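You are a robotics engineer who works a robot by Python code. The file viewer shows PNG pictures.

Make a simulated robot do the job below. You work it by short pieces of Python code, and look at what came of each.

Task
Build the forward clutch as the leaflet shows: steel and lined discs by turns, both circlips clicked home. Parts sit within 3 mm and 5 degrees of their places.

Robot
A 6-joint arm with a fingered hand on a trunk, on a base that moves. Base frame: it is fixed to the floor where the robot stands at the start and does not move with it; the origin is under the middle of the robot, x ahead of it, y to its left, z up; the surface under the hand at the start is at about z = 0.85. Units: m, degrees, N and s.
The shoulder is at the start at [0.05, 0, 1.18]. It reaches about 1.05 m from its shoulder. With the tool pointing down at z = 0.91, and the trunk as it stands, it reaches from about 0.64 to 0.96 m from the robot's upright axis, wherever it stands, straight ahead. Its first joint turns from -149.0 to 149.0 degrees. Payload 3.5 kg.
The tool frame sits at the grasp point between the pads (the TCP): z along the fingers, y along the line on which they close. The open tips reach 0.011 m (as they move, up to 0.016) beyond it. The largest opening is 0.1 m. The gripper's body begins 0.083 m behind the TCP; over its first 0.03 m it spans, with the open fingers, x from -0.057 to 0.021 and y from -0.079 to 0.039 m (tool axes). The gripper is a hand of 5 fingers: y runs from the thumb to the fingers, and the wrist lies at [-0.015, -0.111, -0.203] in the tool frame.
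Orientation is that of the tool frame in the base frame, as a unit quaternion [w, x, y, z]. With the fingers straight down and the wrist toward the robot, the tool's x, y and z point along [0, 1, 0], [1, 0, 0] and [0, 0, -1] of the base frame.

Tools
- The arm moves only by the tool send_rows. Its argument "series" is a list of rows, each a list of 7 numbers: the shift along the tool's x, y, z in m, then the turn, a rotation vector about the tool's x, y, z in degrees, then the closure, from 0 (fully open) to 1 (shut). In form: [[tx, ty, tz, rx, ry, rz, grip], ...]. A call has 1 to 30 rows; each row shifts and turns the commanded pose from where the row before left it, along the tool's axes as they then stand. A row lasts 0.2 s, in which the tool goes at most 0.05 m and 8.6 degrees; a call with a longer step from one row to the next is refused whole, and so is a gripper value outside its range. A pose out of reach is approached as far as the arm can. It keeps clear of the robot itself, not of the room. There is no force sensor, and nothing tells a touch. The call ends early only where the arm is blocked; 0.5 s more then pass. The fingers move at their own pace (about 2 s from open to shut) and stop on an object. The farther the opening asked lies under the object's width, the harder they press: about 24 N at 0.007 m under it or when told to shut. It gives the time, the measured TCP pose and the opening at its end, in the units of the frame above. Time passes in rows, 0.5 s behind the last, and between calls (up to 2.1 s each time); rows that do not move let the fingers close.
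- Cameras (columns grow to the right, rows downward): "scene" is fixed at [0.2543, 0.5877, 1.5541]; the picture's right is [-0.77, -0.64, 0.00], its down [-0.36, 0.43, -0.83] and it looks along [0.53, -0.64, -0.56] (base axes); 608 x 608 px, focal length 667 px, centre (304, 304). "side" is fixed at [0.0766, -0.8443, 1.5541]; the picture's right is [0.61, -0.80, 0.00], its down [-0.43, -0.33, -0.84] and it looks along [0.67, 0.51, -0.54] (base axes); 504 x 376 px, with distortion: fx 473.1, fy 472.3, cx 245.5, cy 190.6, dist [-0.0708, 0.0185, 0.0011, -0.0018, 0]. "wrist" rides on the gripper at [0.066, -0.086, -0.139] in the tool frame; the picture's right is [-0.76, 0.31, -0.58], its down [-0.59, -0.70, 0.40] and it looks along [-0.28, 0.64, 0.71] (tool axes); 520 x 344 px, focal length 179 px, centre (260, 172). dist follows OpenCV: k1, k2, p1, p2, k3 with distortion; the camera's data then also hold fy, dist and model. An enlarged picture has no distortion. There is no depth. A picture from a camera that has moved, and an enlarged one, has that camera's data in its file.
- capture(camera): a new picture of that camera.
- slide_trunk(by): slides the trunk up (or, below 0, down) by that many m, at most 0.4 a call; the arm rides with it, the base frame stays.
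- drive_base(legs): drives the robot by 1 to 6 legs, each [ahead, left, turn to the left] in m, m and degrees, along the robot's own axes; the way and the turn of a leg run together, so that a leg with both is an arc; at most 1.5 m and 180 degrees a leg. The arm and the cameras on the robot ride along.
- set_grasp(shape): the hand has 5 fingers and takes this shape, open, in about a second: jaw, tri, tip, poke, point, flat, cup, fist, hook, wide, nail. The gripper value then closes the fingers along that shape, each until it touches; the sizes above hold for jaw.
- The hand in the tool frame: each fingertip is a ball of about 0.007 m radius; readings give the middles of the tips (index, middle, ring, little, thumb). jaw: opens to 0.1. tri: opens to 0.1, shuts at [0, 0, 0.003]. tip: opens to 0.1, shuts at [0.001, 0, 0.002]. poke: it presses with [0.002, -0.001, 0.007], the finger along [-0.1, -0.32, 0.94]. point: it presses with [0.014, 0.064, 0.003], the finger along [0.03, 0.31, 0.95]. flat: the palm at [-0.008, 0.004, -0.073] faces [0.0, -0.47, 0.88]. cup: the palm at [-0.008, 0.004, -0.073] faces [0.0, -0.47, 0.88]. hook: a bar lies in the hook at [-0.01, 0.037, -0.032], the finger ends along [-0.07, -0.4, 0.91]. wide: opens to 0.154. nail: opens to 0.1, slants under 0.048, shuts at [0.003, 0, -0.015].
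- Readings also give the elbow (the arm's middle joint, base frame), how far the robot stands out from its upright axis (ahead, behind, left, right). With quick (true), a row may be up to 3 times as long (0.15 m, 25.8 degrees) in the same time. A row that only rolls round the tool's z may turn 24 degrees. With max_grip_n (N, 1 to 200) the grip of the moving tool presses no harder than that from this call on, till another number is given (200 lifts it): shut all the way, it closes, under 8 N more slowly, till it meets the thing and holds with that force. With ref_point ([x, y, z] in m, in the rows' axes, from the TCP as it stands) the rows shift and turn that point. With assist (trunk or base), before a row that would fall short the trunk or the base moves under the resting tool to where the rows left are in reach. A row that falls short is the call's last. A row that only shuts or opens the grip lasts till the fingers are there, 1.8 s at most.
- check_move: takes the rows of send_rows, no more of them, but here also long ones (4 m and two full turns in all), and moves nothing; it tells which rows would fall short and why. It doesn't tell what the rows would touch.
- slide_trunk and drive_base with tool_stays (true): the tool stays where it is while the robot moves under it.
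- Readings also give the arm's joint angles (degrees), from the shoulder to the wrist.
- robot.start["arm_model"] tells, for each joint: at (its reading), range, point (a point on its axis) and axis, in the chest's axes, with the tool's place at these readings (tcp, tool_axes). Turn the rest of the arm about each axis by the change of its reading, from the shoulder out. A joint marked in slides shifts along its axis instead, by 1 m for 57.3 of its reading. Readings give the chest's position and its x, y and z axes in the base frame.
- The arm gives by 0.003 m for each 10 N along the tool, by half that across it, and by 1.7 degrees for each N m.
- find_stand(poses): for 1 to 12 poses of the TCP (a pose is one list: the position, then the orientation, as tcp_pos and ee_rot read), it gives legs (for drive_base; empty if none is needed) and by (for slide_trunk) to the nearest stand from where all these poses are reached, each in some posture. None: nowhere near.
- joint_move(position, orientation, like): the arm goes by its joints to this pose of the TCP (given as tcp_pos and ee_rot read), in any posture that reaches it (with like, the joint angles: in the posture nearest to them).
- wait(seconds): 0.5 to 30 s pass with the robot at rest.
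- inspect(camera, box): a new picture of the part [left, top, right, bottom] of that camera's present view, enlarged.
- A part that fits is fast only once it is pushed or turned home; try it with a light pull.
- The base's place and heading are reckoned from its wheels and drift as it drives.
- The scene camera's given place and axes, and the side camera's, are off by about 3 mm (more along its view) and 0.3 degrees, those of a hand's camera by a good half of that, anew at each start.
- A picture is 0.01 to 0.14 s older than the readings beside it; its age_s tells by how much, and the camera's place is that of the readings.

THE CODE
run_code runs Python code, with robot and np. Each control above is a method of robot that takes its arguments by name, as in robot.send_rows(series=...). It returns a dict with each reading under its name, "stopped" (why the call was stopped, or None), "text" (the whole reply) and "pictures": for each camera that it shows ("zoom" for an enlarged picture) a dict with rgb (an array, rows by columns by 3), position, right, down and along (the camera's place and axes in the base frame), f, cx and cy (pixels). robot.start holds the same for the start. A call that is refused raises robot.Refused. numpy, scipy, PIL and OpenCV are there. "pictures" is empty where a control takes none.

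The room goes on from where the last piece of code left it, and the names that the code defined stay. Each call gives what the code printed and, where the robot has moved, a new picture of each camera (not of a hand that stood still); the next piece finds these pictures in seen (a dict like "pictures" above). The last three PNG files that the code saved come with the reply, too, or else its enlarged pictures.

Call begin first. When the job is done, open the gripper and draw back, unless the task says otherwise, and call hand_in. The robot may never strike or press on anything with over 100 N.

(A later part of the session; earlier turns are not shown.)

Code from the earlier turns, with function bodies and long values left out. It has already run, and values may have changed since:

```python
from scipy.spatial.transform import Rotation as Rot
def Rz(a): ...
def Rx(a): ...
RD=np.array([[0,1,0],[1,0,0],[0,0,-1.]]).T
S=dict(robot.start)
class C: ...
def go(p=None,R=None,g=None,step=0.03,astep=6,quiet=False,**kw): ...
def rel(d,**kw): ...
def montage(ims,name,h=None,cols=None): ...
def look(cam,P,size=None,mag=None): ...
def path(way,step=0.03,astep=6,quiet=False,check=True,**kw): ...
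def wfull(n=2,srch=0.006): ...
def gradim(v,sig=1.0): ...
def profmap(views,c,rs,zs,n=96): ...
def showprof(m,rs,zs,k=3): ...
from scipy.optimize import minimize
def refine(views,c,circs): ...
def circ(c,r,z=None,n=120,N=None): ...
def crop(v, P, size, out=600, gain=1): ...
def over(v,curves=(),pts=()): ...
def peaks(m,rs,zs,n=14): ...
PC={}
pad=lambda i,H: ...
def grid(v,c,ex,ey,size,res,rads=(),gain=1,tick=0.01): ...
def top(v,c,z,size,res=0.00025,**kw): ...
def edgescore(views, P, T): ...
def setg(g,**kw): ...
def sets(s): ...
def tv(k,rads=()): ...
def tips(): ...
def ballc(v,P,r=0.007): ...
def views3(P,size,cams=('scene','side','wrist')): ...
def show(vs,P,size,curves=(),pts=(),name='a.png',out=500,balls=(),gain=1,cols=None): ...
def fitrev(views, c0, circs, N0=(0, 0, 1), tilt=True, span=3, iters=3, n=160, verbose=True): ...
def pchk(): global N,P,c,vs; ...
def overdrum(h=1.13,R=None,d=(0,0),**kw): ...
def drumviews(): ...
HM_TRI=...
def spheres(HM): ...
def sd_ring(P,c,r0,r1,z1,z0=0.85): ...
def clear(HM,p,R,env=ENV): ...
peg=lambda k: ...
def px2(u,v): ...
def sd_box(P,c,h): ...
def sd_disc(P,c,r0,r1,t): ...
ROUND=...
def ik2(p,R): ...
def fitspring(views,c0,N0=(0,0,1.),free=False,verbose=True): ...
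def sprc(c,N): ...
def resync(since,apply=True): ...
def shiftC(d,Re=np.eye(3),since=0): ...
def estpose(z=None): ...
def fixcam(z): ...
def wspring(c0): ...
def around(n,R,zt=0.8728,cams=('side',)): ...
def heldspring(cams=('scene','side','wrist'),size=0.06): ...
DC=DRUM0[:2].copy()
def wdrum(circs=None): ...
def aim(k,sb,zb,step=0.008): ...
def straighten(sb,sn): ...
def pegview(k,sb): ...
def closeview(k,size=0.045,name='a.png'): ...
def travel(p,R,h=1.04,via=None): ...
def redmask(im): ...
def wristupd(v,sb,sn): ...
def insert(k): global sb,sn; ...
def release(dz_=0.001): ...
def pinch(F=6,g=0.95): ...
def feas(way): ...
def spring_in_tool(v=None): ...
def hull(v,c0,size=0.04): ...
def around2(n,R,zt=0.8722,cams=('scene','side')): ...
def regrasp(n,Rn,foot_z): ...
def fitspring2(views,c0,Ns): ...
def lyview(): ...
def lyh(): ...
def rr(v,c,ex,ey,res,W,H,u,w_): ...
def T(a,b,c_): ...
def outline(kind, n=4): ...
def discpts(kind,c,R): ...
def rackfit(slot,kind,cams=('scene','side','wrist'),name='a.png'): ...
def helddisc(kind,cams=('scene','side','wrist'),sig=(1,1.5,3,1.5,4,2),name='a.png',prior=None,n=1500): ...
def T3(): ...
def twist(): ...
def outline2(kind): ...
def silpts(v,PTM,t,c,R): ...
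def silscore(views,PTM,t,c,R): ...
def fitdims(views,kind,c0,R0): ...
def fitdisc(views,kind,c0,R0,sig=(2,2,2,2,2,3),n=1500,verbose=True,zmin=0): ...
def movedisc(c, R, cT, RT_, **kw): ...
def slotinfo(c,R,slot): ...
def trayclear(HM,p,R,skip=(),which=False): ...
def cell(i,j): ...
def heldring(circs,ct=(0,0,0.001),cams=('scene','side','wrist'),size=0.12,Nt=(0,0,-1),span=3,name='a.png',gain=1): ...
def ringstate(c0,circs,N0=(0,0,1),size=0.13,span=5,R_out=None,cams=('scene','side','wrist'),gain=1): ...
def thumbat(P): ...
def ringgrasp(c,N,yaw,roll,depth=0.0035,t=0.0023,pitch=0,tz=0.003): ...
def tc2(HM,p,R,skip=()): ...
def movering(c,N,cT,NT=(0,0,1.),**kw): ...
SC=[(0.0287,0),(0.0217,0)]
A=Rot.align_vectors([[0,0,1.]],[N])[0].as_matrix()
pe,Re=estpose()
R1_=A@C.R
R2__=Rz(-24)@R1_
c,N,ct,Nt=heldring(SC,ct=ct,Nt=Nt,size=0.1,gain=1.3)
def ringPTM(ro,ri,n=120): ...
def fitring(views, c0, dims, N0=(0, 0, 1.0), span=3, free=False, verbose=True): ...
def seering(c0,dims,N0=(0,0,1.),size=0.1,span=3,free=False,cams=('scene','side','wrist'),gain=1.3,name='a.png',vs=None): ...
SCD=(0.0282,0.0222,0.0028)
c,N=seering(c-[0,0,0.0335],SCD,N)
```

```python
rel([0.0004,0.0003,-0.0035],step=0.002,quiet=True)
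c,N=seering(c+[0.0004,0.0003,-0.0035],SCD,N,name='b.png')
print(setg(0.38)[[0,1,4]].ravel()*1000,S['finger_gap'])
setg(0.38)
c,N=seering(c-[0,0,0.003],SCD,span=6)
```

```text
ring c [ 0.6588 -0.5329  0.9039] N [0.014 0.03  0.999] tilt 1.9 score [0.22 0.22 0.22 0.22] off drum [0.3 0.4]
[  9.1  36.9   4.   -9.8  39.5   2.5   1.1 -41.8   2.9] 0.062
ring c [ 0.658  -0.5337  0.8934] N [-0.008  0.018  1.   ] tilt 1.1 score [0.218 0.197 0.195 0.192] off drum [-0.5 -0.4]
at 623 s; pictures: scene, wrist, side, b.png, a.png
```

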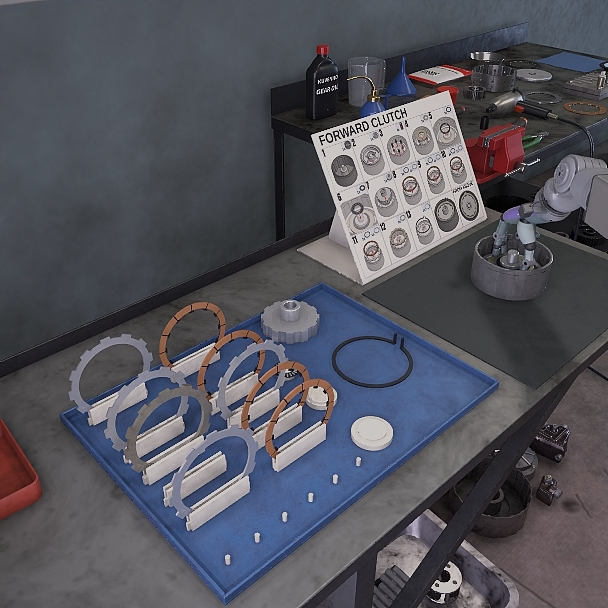

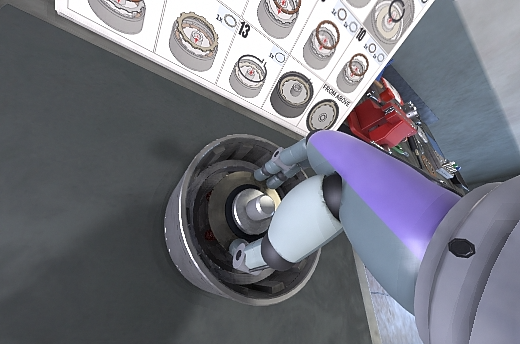

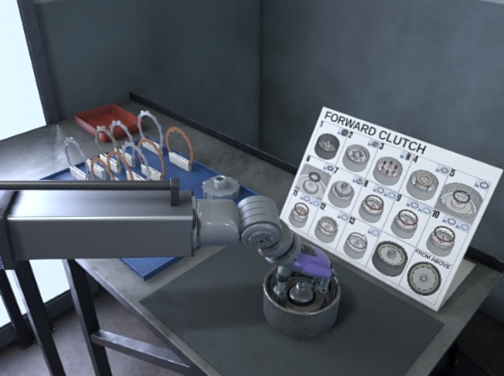

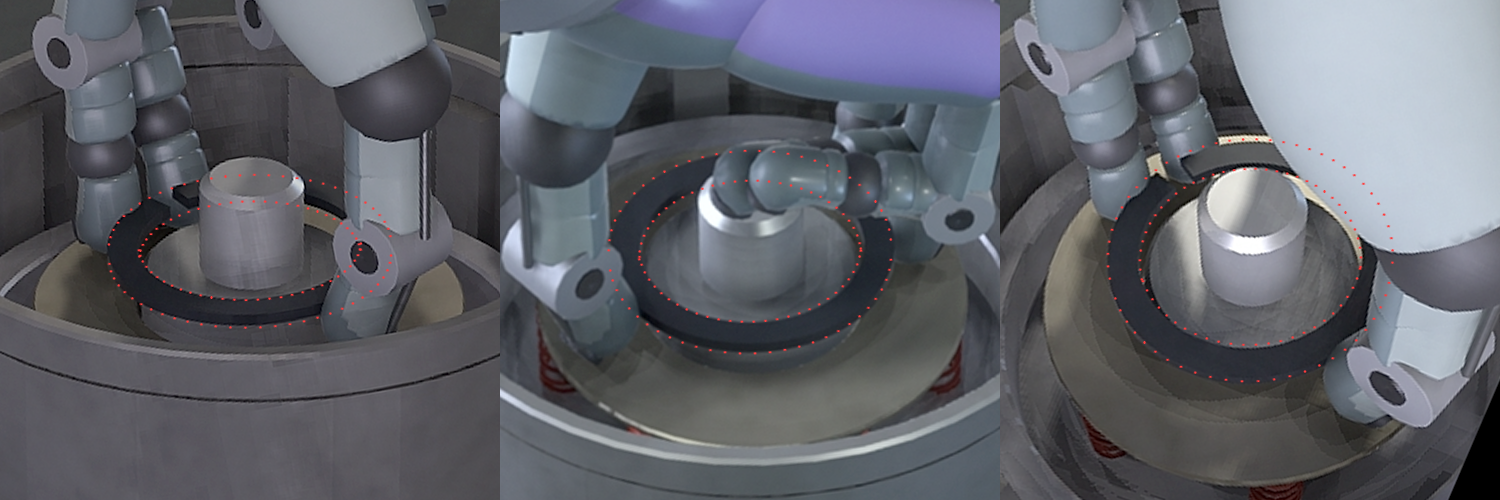

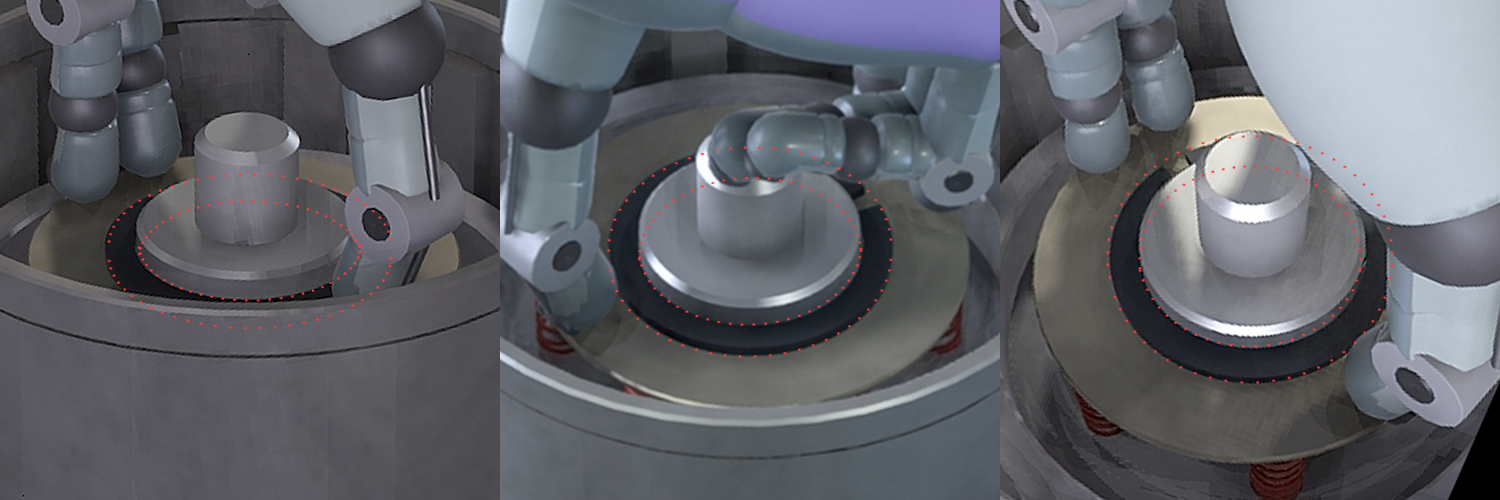

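```python
zc0=c[2]
RR=Rz(-30)@RD
go(C.p+[0,0,0.011],step=0.005,quiet=True)
setg(0.585,max_grip_n=200)
print(setg(0.585)[[0,1,4]].ravel()*1000,S['finger_gap'])
go(np.r_[DC,0.912]+RR[:,1]*0.0004,RR,step=0.005)
pe,Re=estpose();print((pe-C.p)*1000)
go(np.r_[C.p[:2]-(pe-C.p)[:2],0.905],step=0.003)
c,N=seering(np.r_[DC,zc0],SCD,span=2,name='b.png')
rel([0,0,-0.005],step=0.002)
print(estpose()[0],np.array(S['fingertips'])[[0,1,4]].ravel()*1000)
c,N=seering(np.r_[DC,zc0],SCD,span=3)
```

```text
[  9.6  27.7   4.5  -8.9  28.5   3.7   0.4 -29.    2.8] 0.041
t 626.7 p [ 0.66   -0.5332  0.9115] err mm [ 1.2  0.3 -0.5] rot err [ 0.21 -0.14  0.16] gap 0.041 q [44.2, 84.8, 0.0, 13.0, 11.7, -49.3, -19.1] 
[ 0.6013 -0.0626 -0.2578]
t 627.7 p [ 0.6601 -0.5328  0.9044] err mm [ 1.9  0.6 -0.6] rot err [ 0.21 -0.14  0.16] gap 0.0411 q [44.3, 84.2, 0.0, 13.0, 11.8, -48.8, -19.3] 
ring c [ 0.6585 -0.5329  0.8928] N [-0.    -0.034  0.999] tilt 1.9 score [0.199 0.198 0.198 0.198] off drum [-0.   0.4]
t 628.7 p [ 0.6599 -0.5321  0.9034] err mm [1.7 1.3 3.4] rot err [ 0.31 -0.08  0.16] gap 0.0433 q [44.2, 84.1, 0.0, 13.1, 11.8, -48.7, -19.3] 
[ 0.6589 -0.5332  0.9026] [  9.6  27.7   4.5  -8.9  28.5   3.7   0.  -28.5   2.2]
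ring c [ 0.6583 -0.533   0.8939] N [-0.014  0.007  1.   ] tilt 0.9 score [0.201 0.2   0.2   0.2  ] off drum [-0.2  0.3]
at 629 s; pictures: scene, wrist, side, b.png, a.png
```

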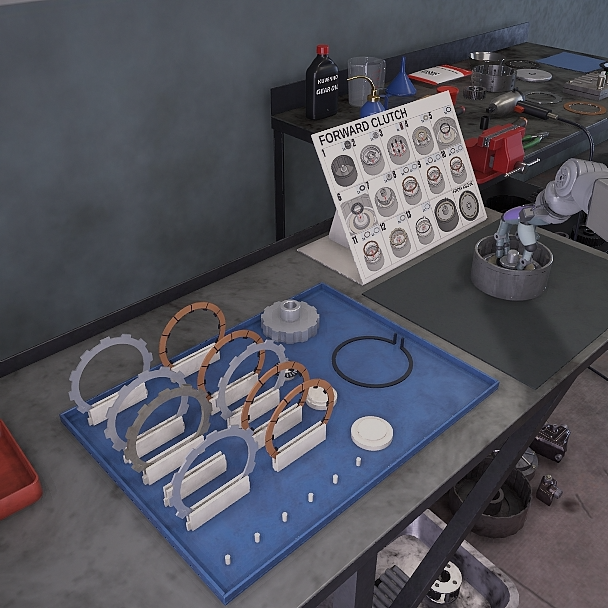

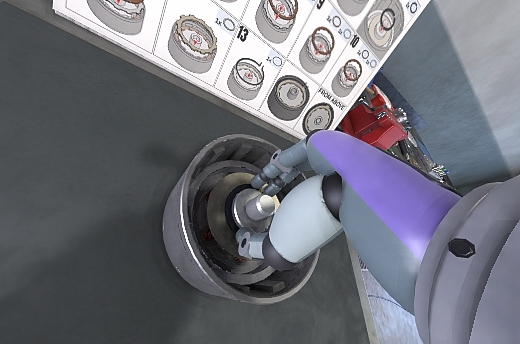

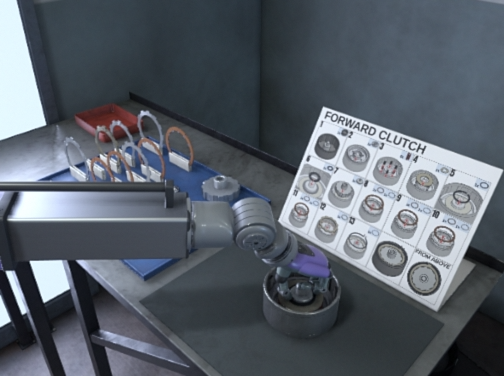

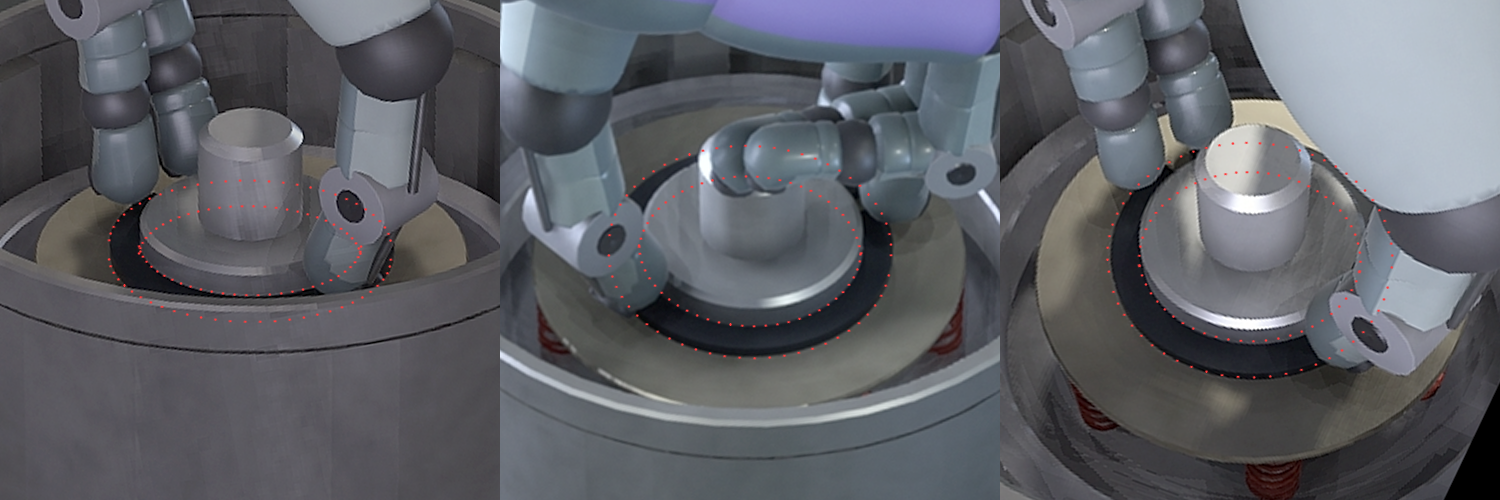

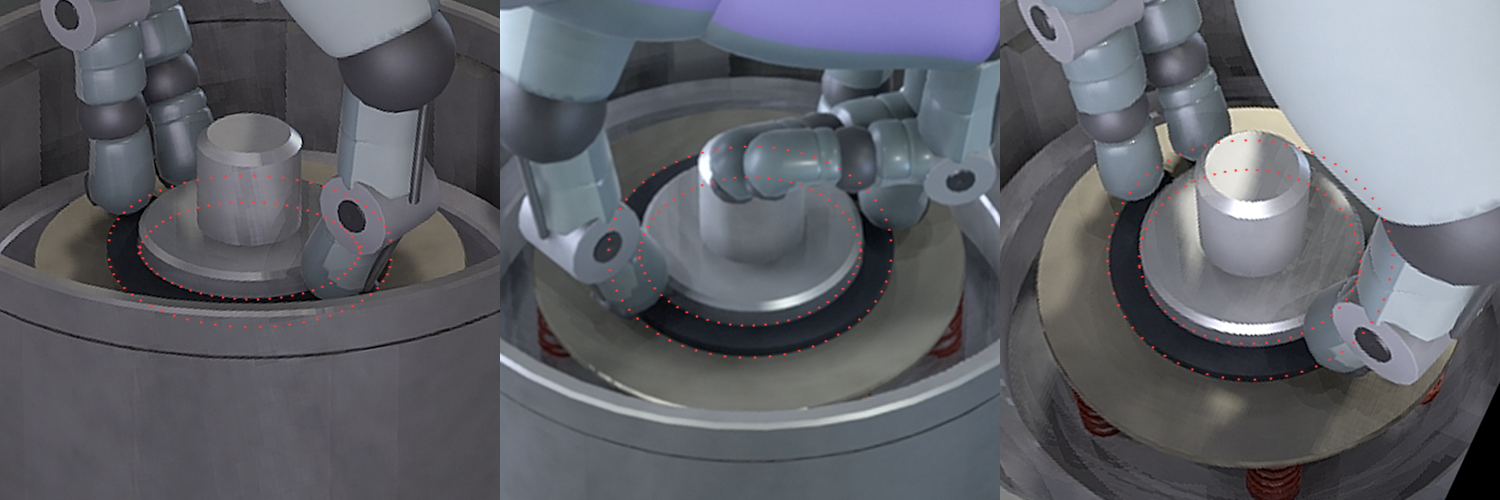

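```python
PF=np.r_[DC,0.895]
def fx(cam='side',size=0.075,P=None): 
    P=PF if P is None else P
    return crop(look(cam,P,size*1.2),P,size,500,1.4)['rgb']
ims=[fx()];ims2=[fx('scene')]
for i in range(2):
    rel([0,0,-0.003],step=0.0015)
    print(np.array(S['fingertips'])[[0,1,4]].ravel()*1000)
    ims.append(fx());ims2.append(fx('scene'))
montage(ims+ims2,'a.png',cols=3)
```

```text
t 629.6 p [ 0.6596 -0.5317  0.9036] err mm [1.4 1.7 6.6] rot err [0.36 0.07 0.16] gap 0.0425 q [44.2, 84.1, 0.0, 13.1, 11.6, -48.9, -19.1] 
[  9.6  27.7   4.5  -8.9  28.5   3.7  -0.4 -28.2   2.8]
t 630.1 p [ 0.6597 -0.5319  0.9037] err mm [1.5 1.5 9.7] rot err [0.26 0.02 0.16] gap 0.0418 q [44.2, 84.0, 0.0, 13.2, 11.7, -48.7, -19.2] 
[  9.6  27.7   4.5  -8.9  28.5   3.7  -0.3 -29.6   2.7]
at 630 s; pictures: scene, wrist, side, a.png
```

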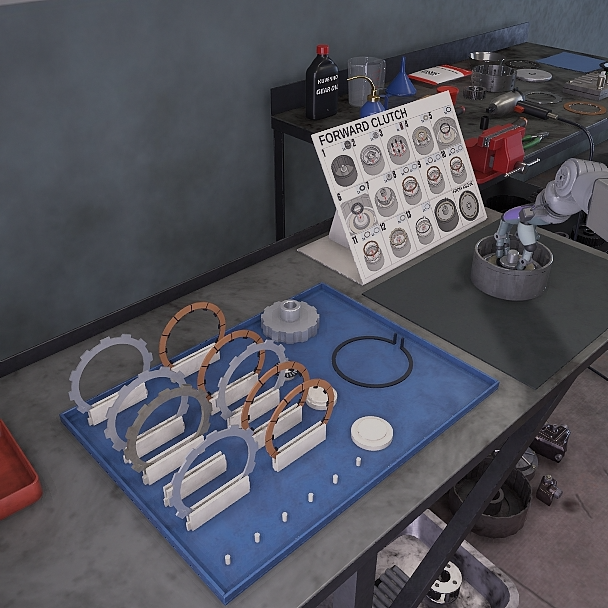

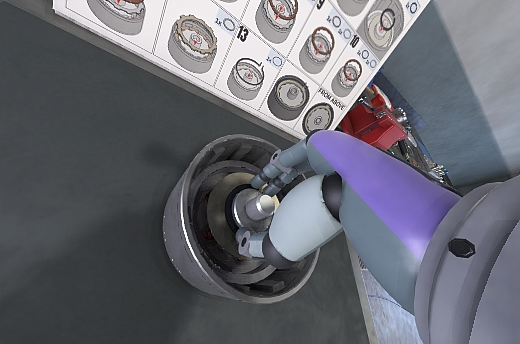

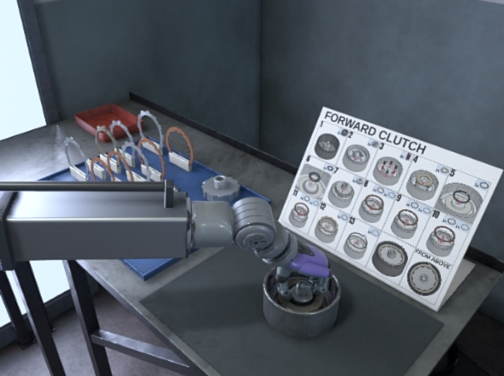

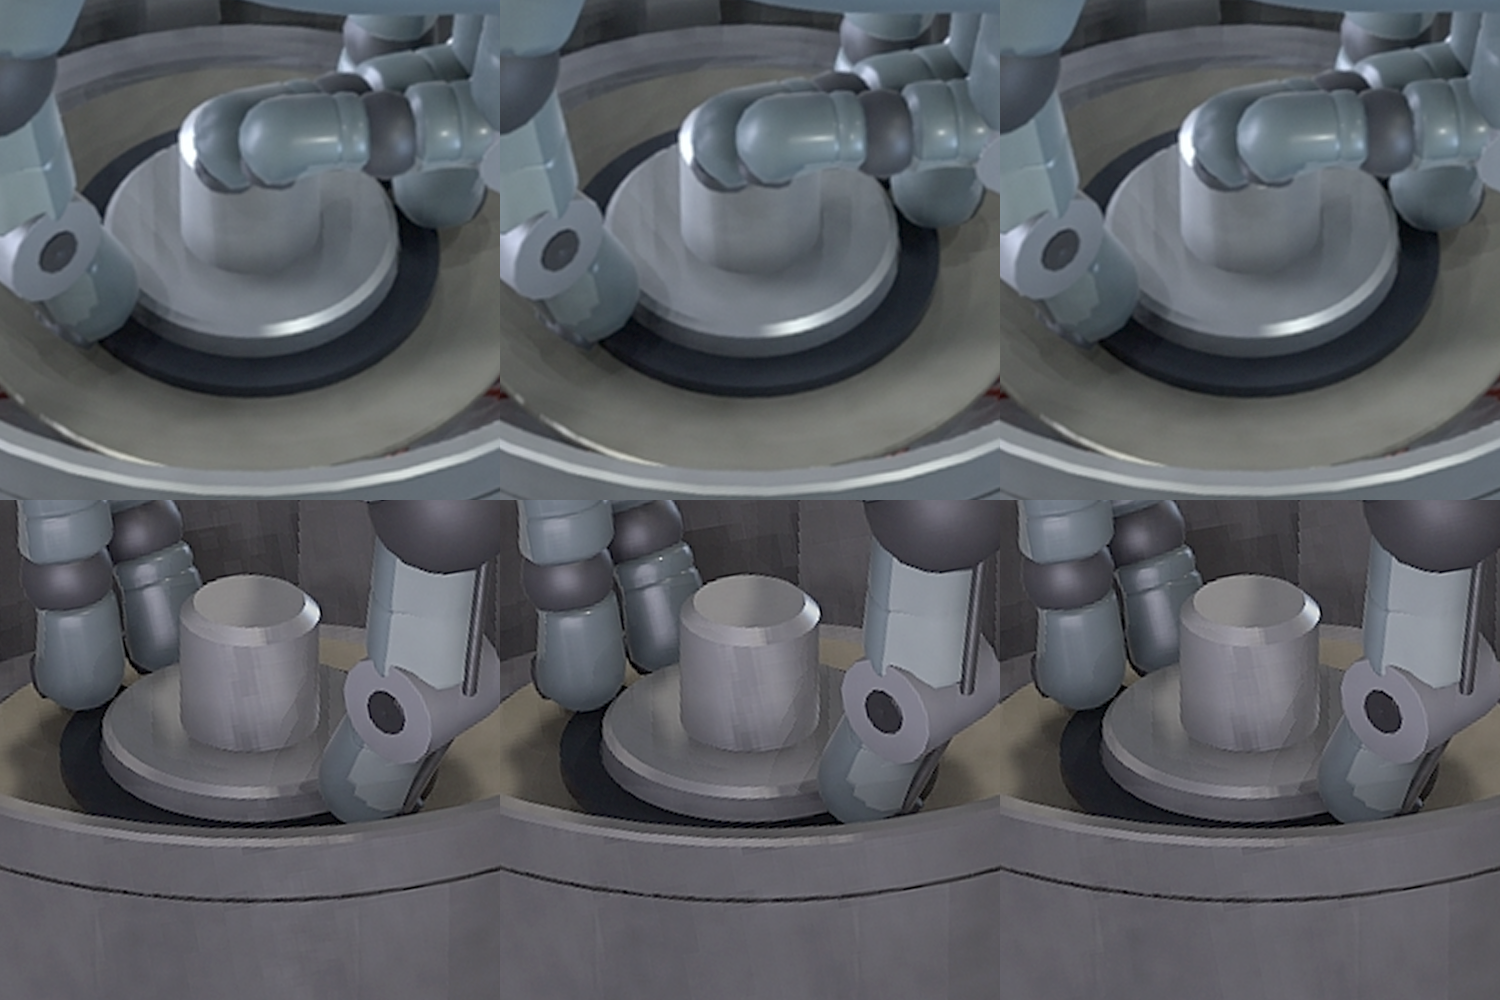

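```python
go(np.r_[C.p[:2],0.909],step=0.004,quiet=True)
go(C.p-RR[:,1]*0.0018,quiet=True)
go(np.r_[C.p[:2],0.902],step=0.003)
go(np.r_[C.p[:2],0.8905],step=0.002)
print(np.array(S['fingertips'])[[0,1,4]].ravel()*1000)
ims=[fx()];ims2=[fx('scene')]
go(np.r_[C.p[:2],0.925],step=0.005,quiet=True)
ims.append(fx());ims2.append(fx('scene'))
def topv(z,size=0.1,cam='wrist',rads=(),gain=1.5,res=None):
    v=look(cam,np.r_[DC,z],size*1.3);return top(v,DC,z,size,res=res or size/500,rads=rads,gain=gain)
w1=topv(0.8948)
montage(ims+[w1]+ims2+[topv(0.8948,cam='side')],'a.png',cols=3)
```

```text
t 633.0 p [ 0.6575 -0.5321  0.9043] err mm [0.8 0.4 2.3] rot err [ 0.27 -0.24  0.26] gap 0.042 q [44.3, 84.1, 0.0, 13.0, 11.9, -48.5, -19.4] 
t 634.8 p [ 0.6568 -0.5318  0.9024] err mm [ 0.1  0.7 11.9] rot err [-0.32 -0.58  0.16] gap 0.0423 q [44.3, 83.8, 0.0, 12.9, 12.1, -47.8, -19.7] 
[  9.3  27.2   4.2  -9.3  28.3   3.4   0.4 -27.1   1.4]
at 637 s; pictures: scene, wrist, side, a.png
```

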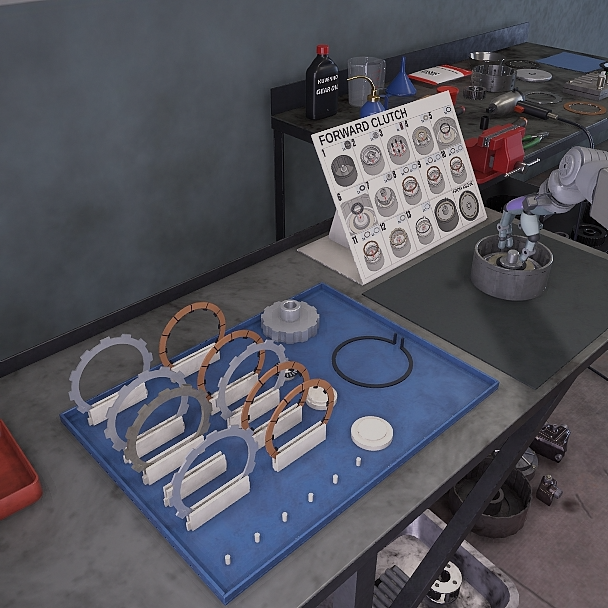

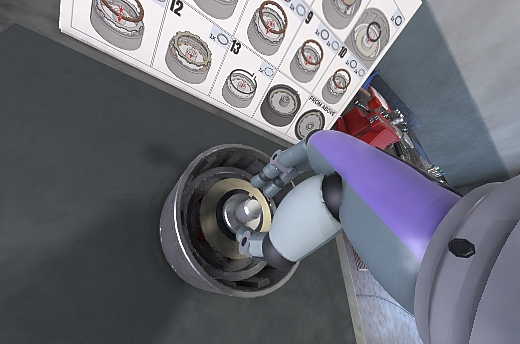

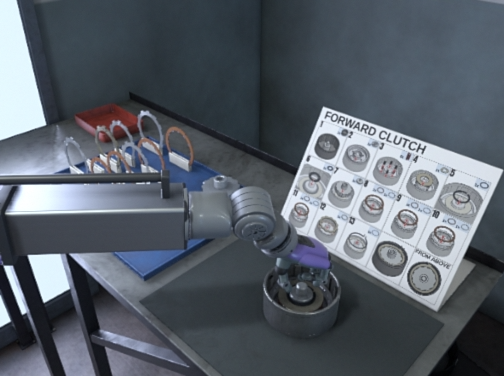

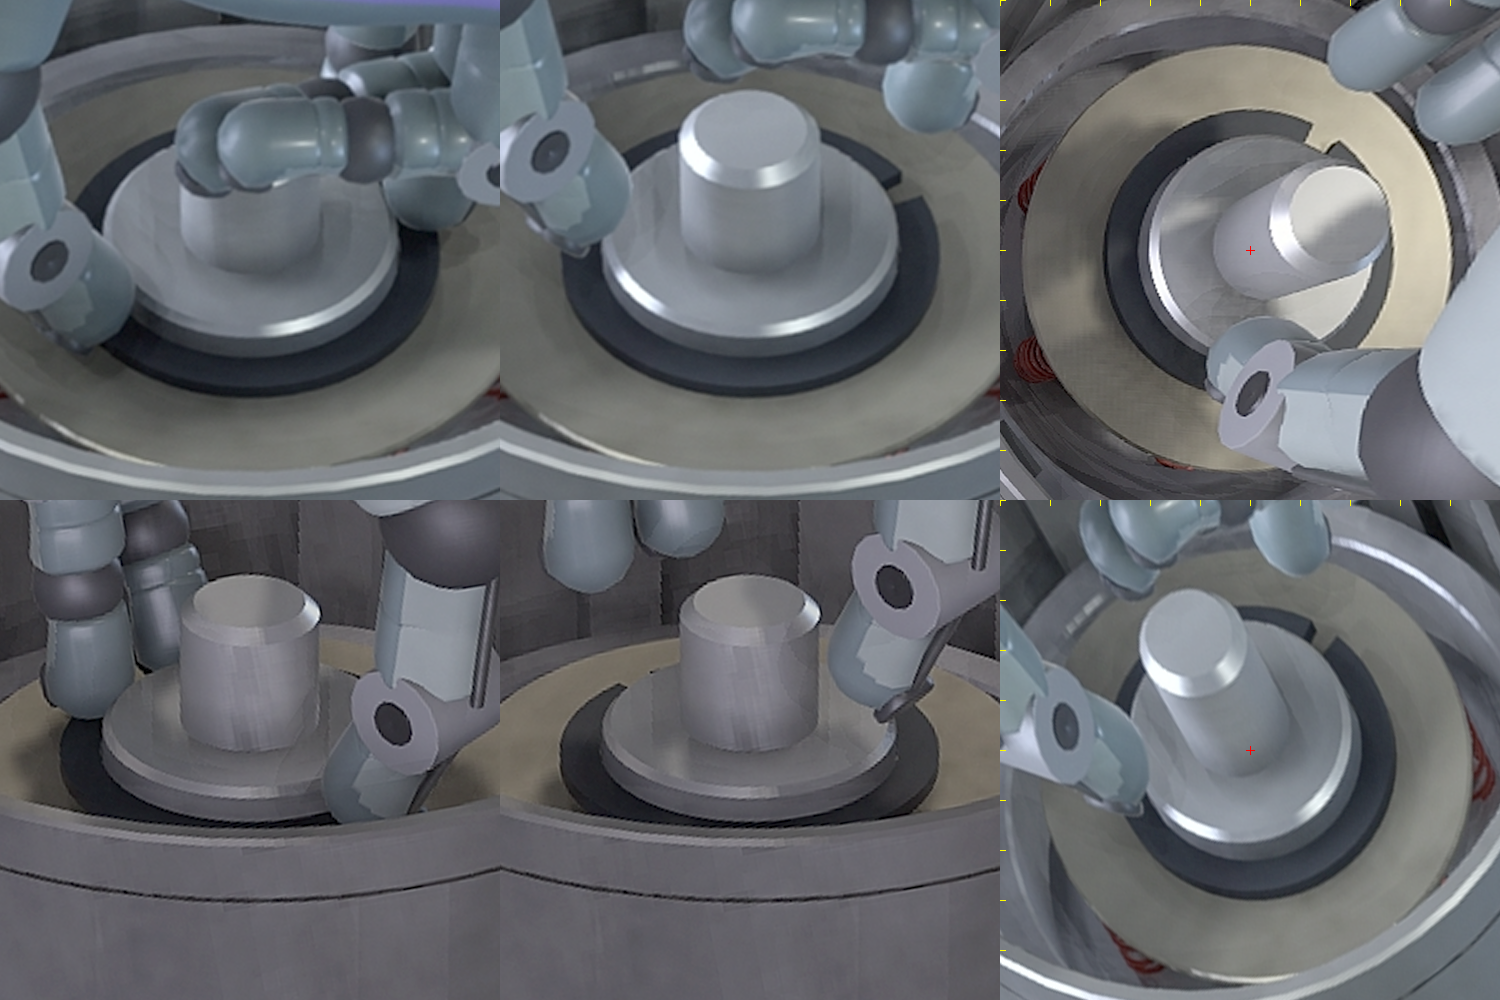

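```python
s1=topv(0.8948,cam='side')
go(np.r_[DC,0.908],step=0.008,quiet=True)
go(np.r_[DC,0.9028],step=0.002)
go(None,Rz(14)@C.R,astep=2)
go(np.r_[DC,0.925],step=0.005,quiet=True)
go(None,Rz(-14)@C.R,quiet=True)
w2=topv(0.8948);s2=topv(0.8948,cam='side')
montage([w1,w2,s1,s2],'a.png',cols=2)
```

```text
t 638.8 p [ 0.6593 -0.5333  0.9038] err mm [0.8 0.  1. ] rot err [ 0.21 -0.14  0.16] gap 0.0418 q [44.2, 84.1, 0.0, 13.1, 11.8, -48.7, -19.3] 
t 640.8 p [ 0.6594 -0.5331  0.9042] err mm [0.9 0.2 1.4] rot err [0.18 0.14 0.06] gap 0.0402 q [46.0, 84.3, 0.0, 13.9, 21.9, -53.5, -38.3]
at 643 s; pictures: scene, wrist, side, a.png
```

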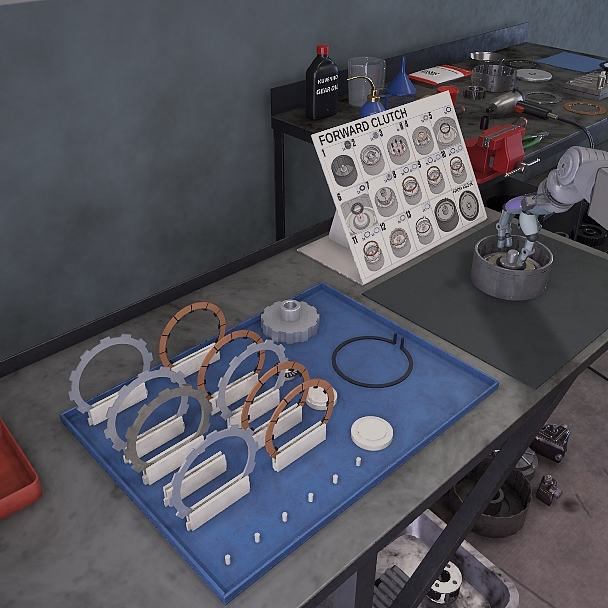

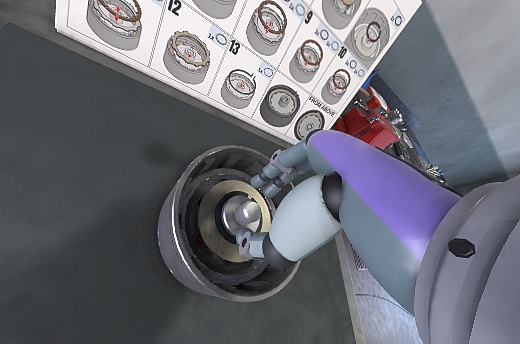

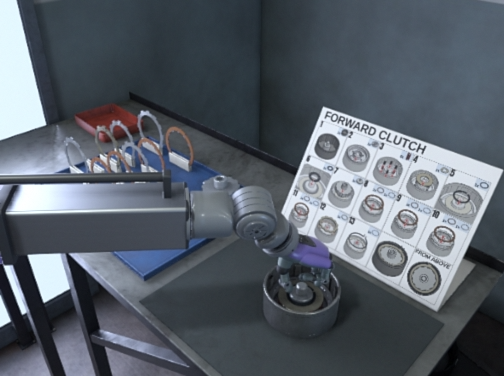

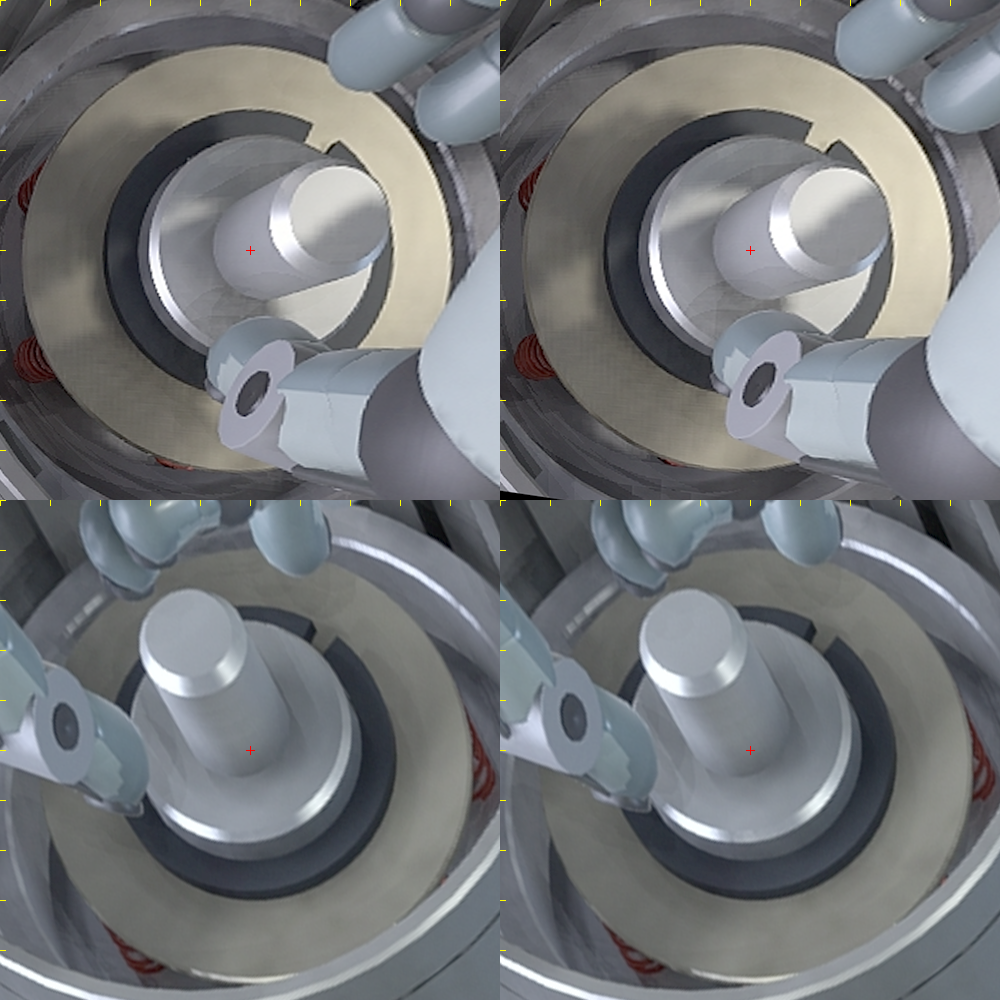

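```python
setg(0.5);setg(0.565)
Rtw=Rz(-55)@RD@Rx(0)
go(np.r_[DC-Rtw[:2,1]*0.0005,0.925],Rtw,quiet=True)
go(np.r_[C.p[:2],0.908],step=0.008,quiet=True)
go(np.r_[C.p[:2],0.9003],step=0.002)
a1=topv(0.8948);print(np.array(S['fingertips'])[[0,1,4]].ravel()*1000)
go(None,Rz(-14)@C.R,astep=2)
a2=topv(0.8948)
go(np.r_[DC,0.925],step=0.005,quiet=True)
go(None,Rz(-30)@RD,quiet=True)
w3=topv(0.8948);s3=topv(0.8948,cam='side')
montage([a1,a2,w3,s1,s3],'a.png',cols=3)
```

```text
t 648.5 p [ 0.6588 -0.5327  0.9043] err mm [0.6 0.2 4. ] rot err [ 0.25 -0.04  0.28] gap 0.0433 q [40.3, 84.0, 0.0, 12.7, -11.2, -48.7, 19.1] 
[  8.6  28.7   4.1  -9.6  29.    3.9  -0.1 -28.4   2.8]
t 650.4 p [ 0.659  -0.5326  0.904 ] err mm [0.8 0.3 3.7] rot err [-0.07 -0.25  0.45] gap 0.0437 q [38.1, 84.0, 0.0, 13.0, -22.3, -53.0, 39.0]
at 654 s; pictures: scene, wrist, side, a.png
```

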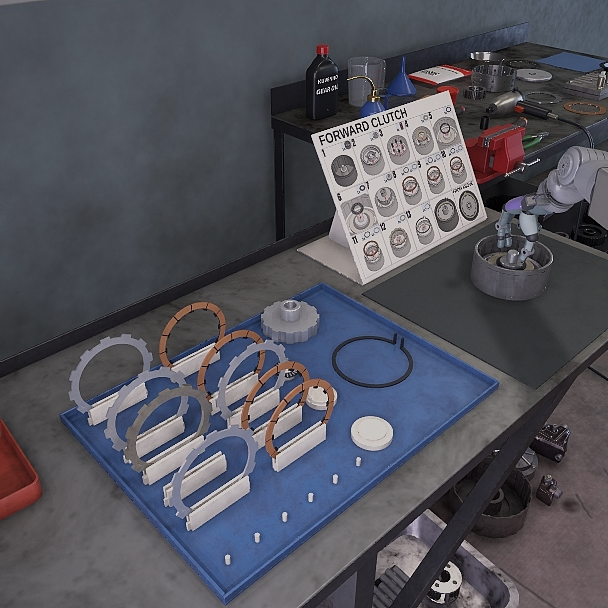

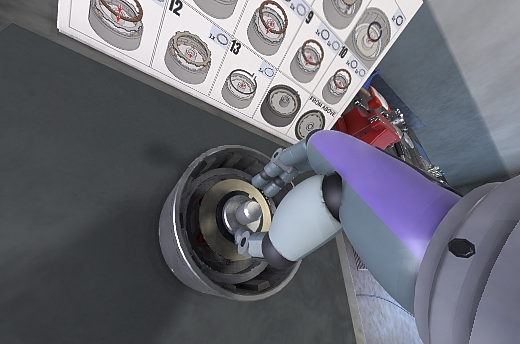

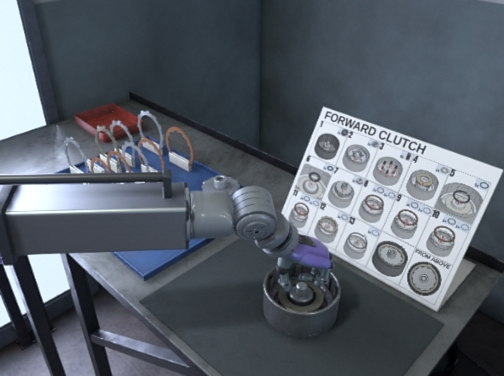

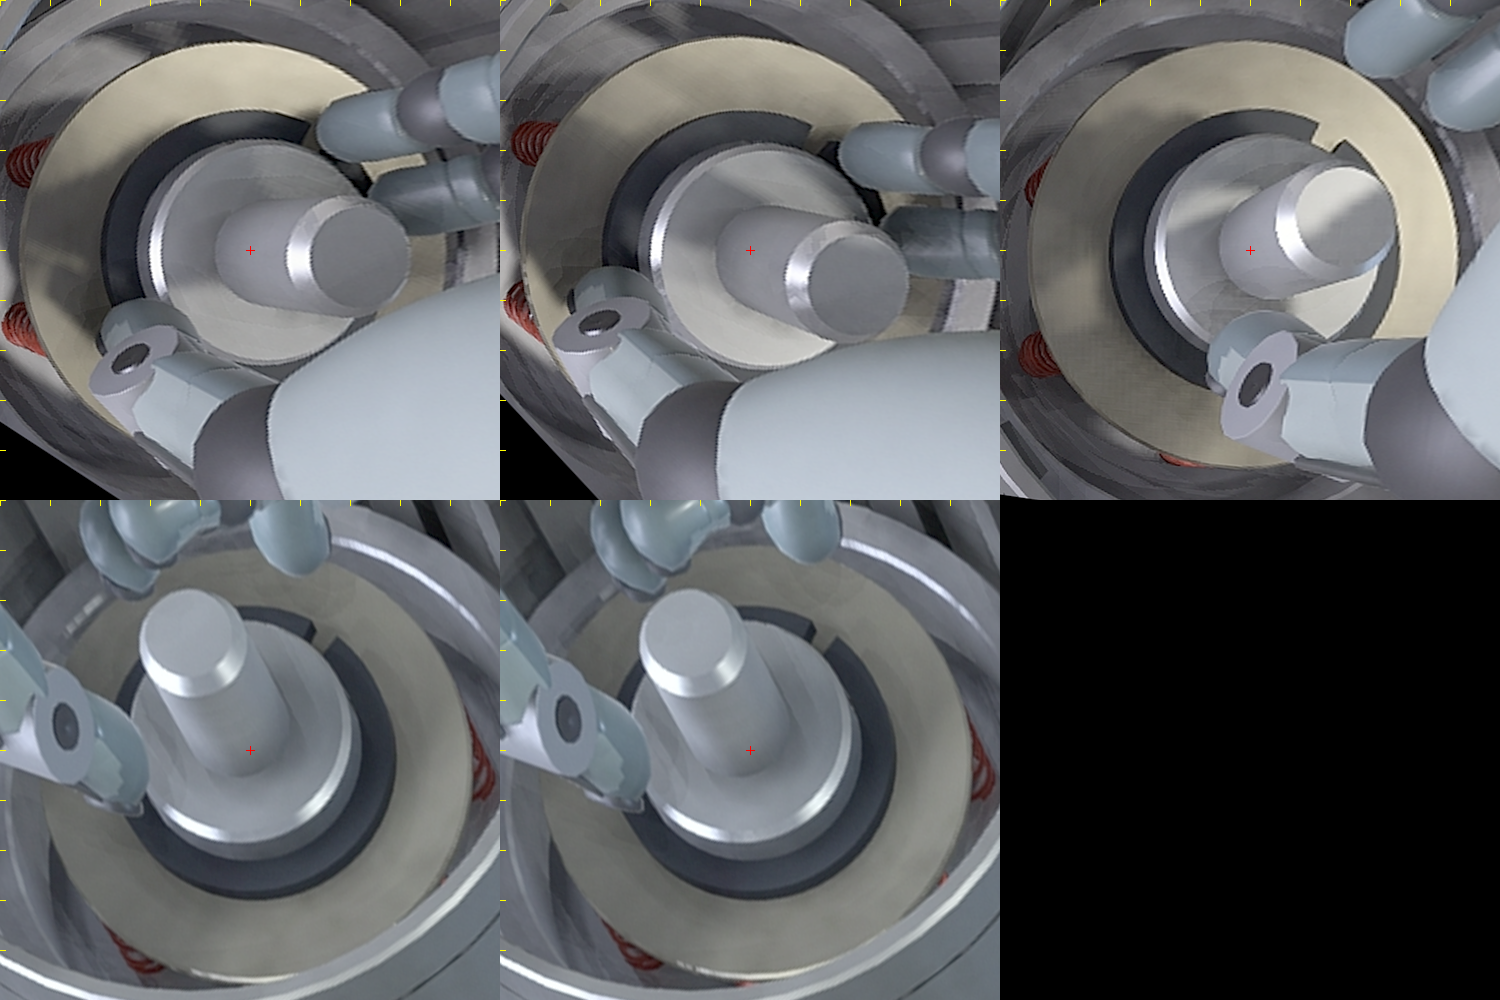

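```python
ROUND['circlip']=[(-1,0.027,0.865),(-1,0.021,0.869)]
HM_B=[[(10,27,-80,9),(9,38,-38,9),(9,35,-13,7.5),(9,31,3.5,7)],[(-15,28,-80,9),(-13,48,-38,9),(-10,38,-12,7.5),(-9,31,4,7)],HM_TRI[2],HM_TRI[3],[(0,-28,-100,15),(0,-38,-70,16),(0,-43,-49,11),(0,-41,-17,10),(0,-32,3,7)]]
for yaw in (20,10,0,-7,-15,-20,-30,-45):
    p,R=ringgrasp(np.r_[PC['bearing'],0.867],np.array([0,0,1.]),yaw,0)
    print(yaw,ik2(p,R),tc2(HM_B,p,R),trayclear(HM_B,p+[0,0,0.006],R,skip=('bearing',),which=True))
setg(0.5,max_grip_n=2)
RR=Rz(-15)@RD
travel(np.r_[PC['bearing']+[-0.0,-0.045],0.935],RR,h=1.0)
c0=np.r_[PC['bearing'],0.866]
vs=views3(c0,0.06)
rs=np.arange(0.005,0.03,0.0002);zs=np.arange(0.853,0.875,0.0002)
c,N=fitrev(vs,c0,[(0.021,0),(0.0108,0)],tilt=False)
m=profmap(vs,c,rs,zs);print(peaks(m,rs,zs))
show(vs,c,0.065,[circ(c,0.021),circ(c,0.0108)],gain=1.4)
```

```text
20 ([7, 80, 0, 11, 22, -49, -37], 0.0) ('L3', np.float64(9.5)) ('floor', 6.3)
10 ([6, 80, 0, 11, 13, -45, -22], 0.0) ('L3', np.float64(14.3)) ('floor', 6.3)
0 ([4, 80, 0, 10, 4, -43, -6], 0.0) ('L3', np.float64(17.7)) ('floor', 6.3)
-7 ([3, 80, 0, 10, -3, -43, 6], 0.0) ('S2', np.float64(15.5)) ('floor', 6.3)
-15 ([2, 80, 0, 10, -11, -45, 19], 0.0) ('S2', np.float64(10.3)) ('floor', 6.3)
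-20 ([1, 80, 0, 10, -16, -46, 27], 0.0) ('S2', np.float64(7.1)) ('floor', 6.3)
-30 ([-1, 80, 0, 11, -24, -50, 41], 0.0) ('S2', np.float64(1.3)) ('S2', 1.9)
-45 ([-3, 81, 0, 11, -32, -58, 60], 0.0) ('S2', np.float64(-5.4)) ('S2', -3.8)
fit c [ 0.8053 -0.0365  0.8677] N [0. 0. 1.] tilt deg 0.0 score [0.224 0.224 0.224 0.224 0.224]
(9.8,868.2:0.24) (10.8,867.2:0.24) (10.6,866.0:0.22) (13.0,867.6:0.22) (21.0,868.0:0.21) (14.6,855.2:0.21) (9.0,869.4:0.21) (21.4,866.2:0.21) (14.0,854.6:0.21) (21.6,867.0:0.20) (11.6,866.8:0.20) (7.4,856.2:0.20) (19.4,867.8:0.20) (12.8,853.6:0.19)
at 660 s; pictures: scene, wrist, side, a.png
```

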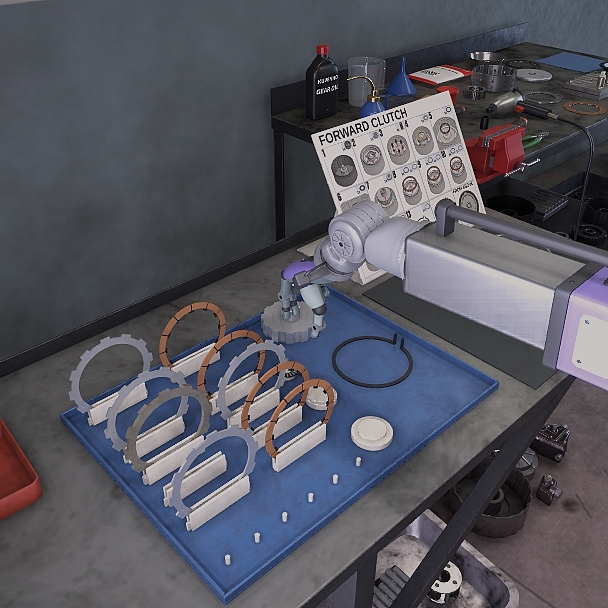

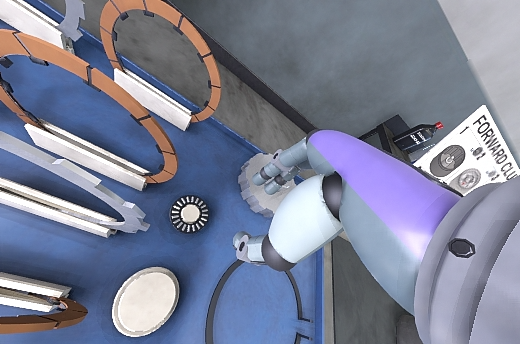

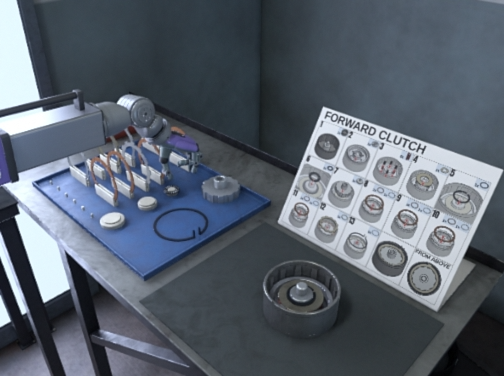

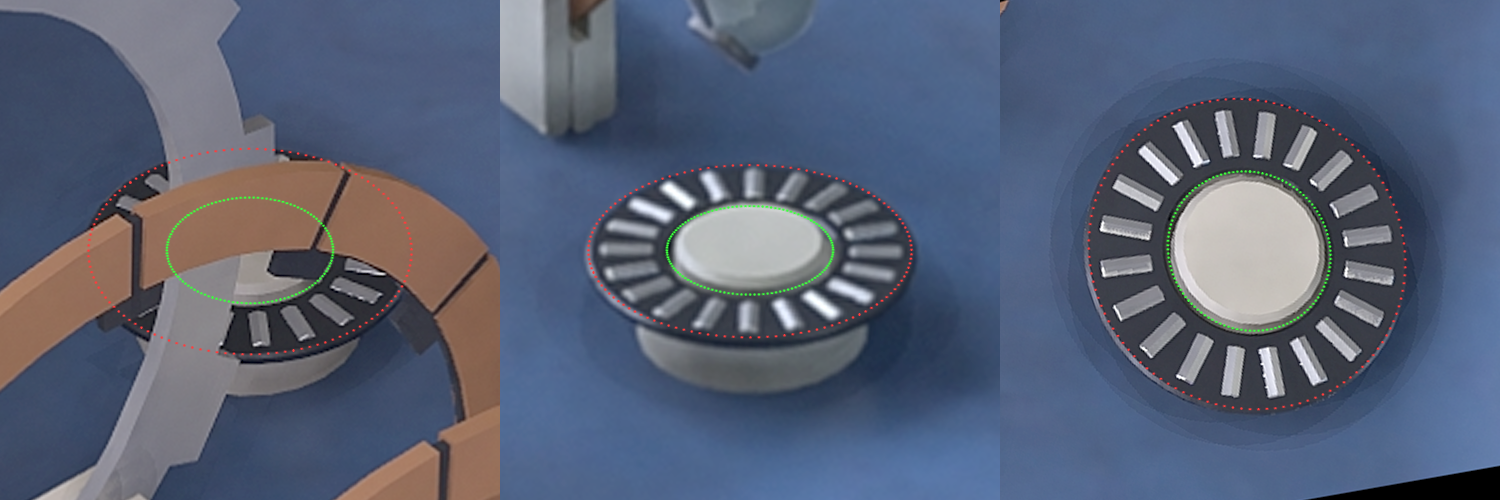

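```python
cB=c.copy();BD=(0.0212,0.0108,0.002)
RR=Rz(-3)@RD
p=np.r_[cB[:2],0.8667]+RR[:,1]*0.0005
go(p+[0,0,0.04],RR,step=0.015,quiet=True)
go(p+[0,0,0.012],RR,step=0.01,quiet=True)
pe,Re=estpose();print((pe-C.p)*1000)
go(p-np.r_[(pe-C.p)[:2]*0.7,0],RR,step=0.004)
c,N=ringstate(cB,[(0.021,0),(0.0108,0)],size=0.08,span=1,gain=1.3)
```

```text
[ 0.2239 -0.3219  0.4929]
t 663.5 p [ 0.8064 -0.0371  0.8665] err mm [ 0.7 -0.8 -0.2] rot err [-0.07  0.25 -0.08] gap 0.0518 q [4.1, 80.4, 0.0, 10.0, 0.7, -43.5, -1.3] 
fit c [ 0.8047 -0.0363  0.8678] N [0.0083 0.0406 0.9991] tilt deg 2.38 score [0.216 0.215 0.215 0.215 0.215]
tool [ 0.8055 -0.0371  0.8668] tips (r,h): [(33.9, -4.4), (34.2, -5.1), (31.7, -4.5)] gap 0.0518 in tool [ 0.7 -0.9 -1. ]
at 664 s; pictures: scene, wrist, side, a.png
```

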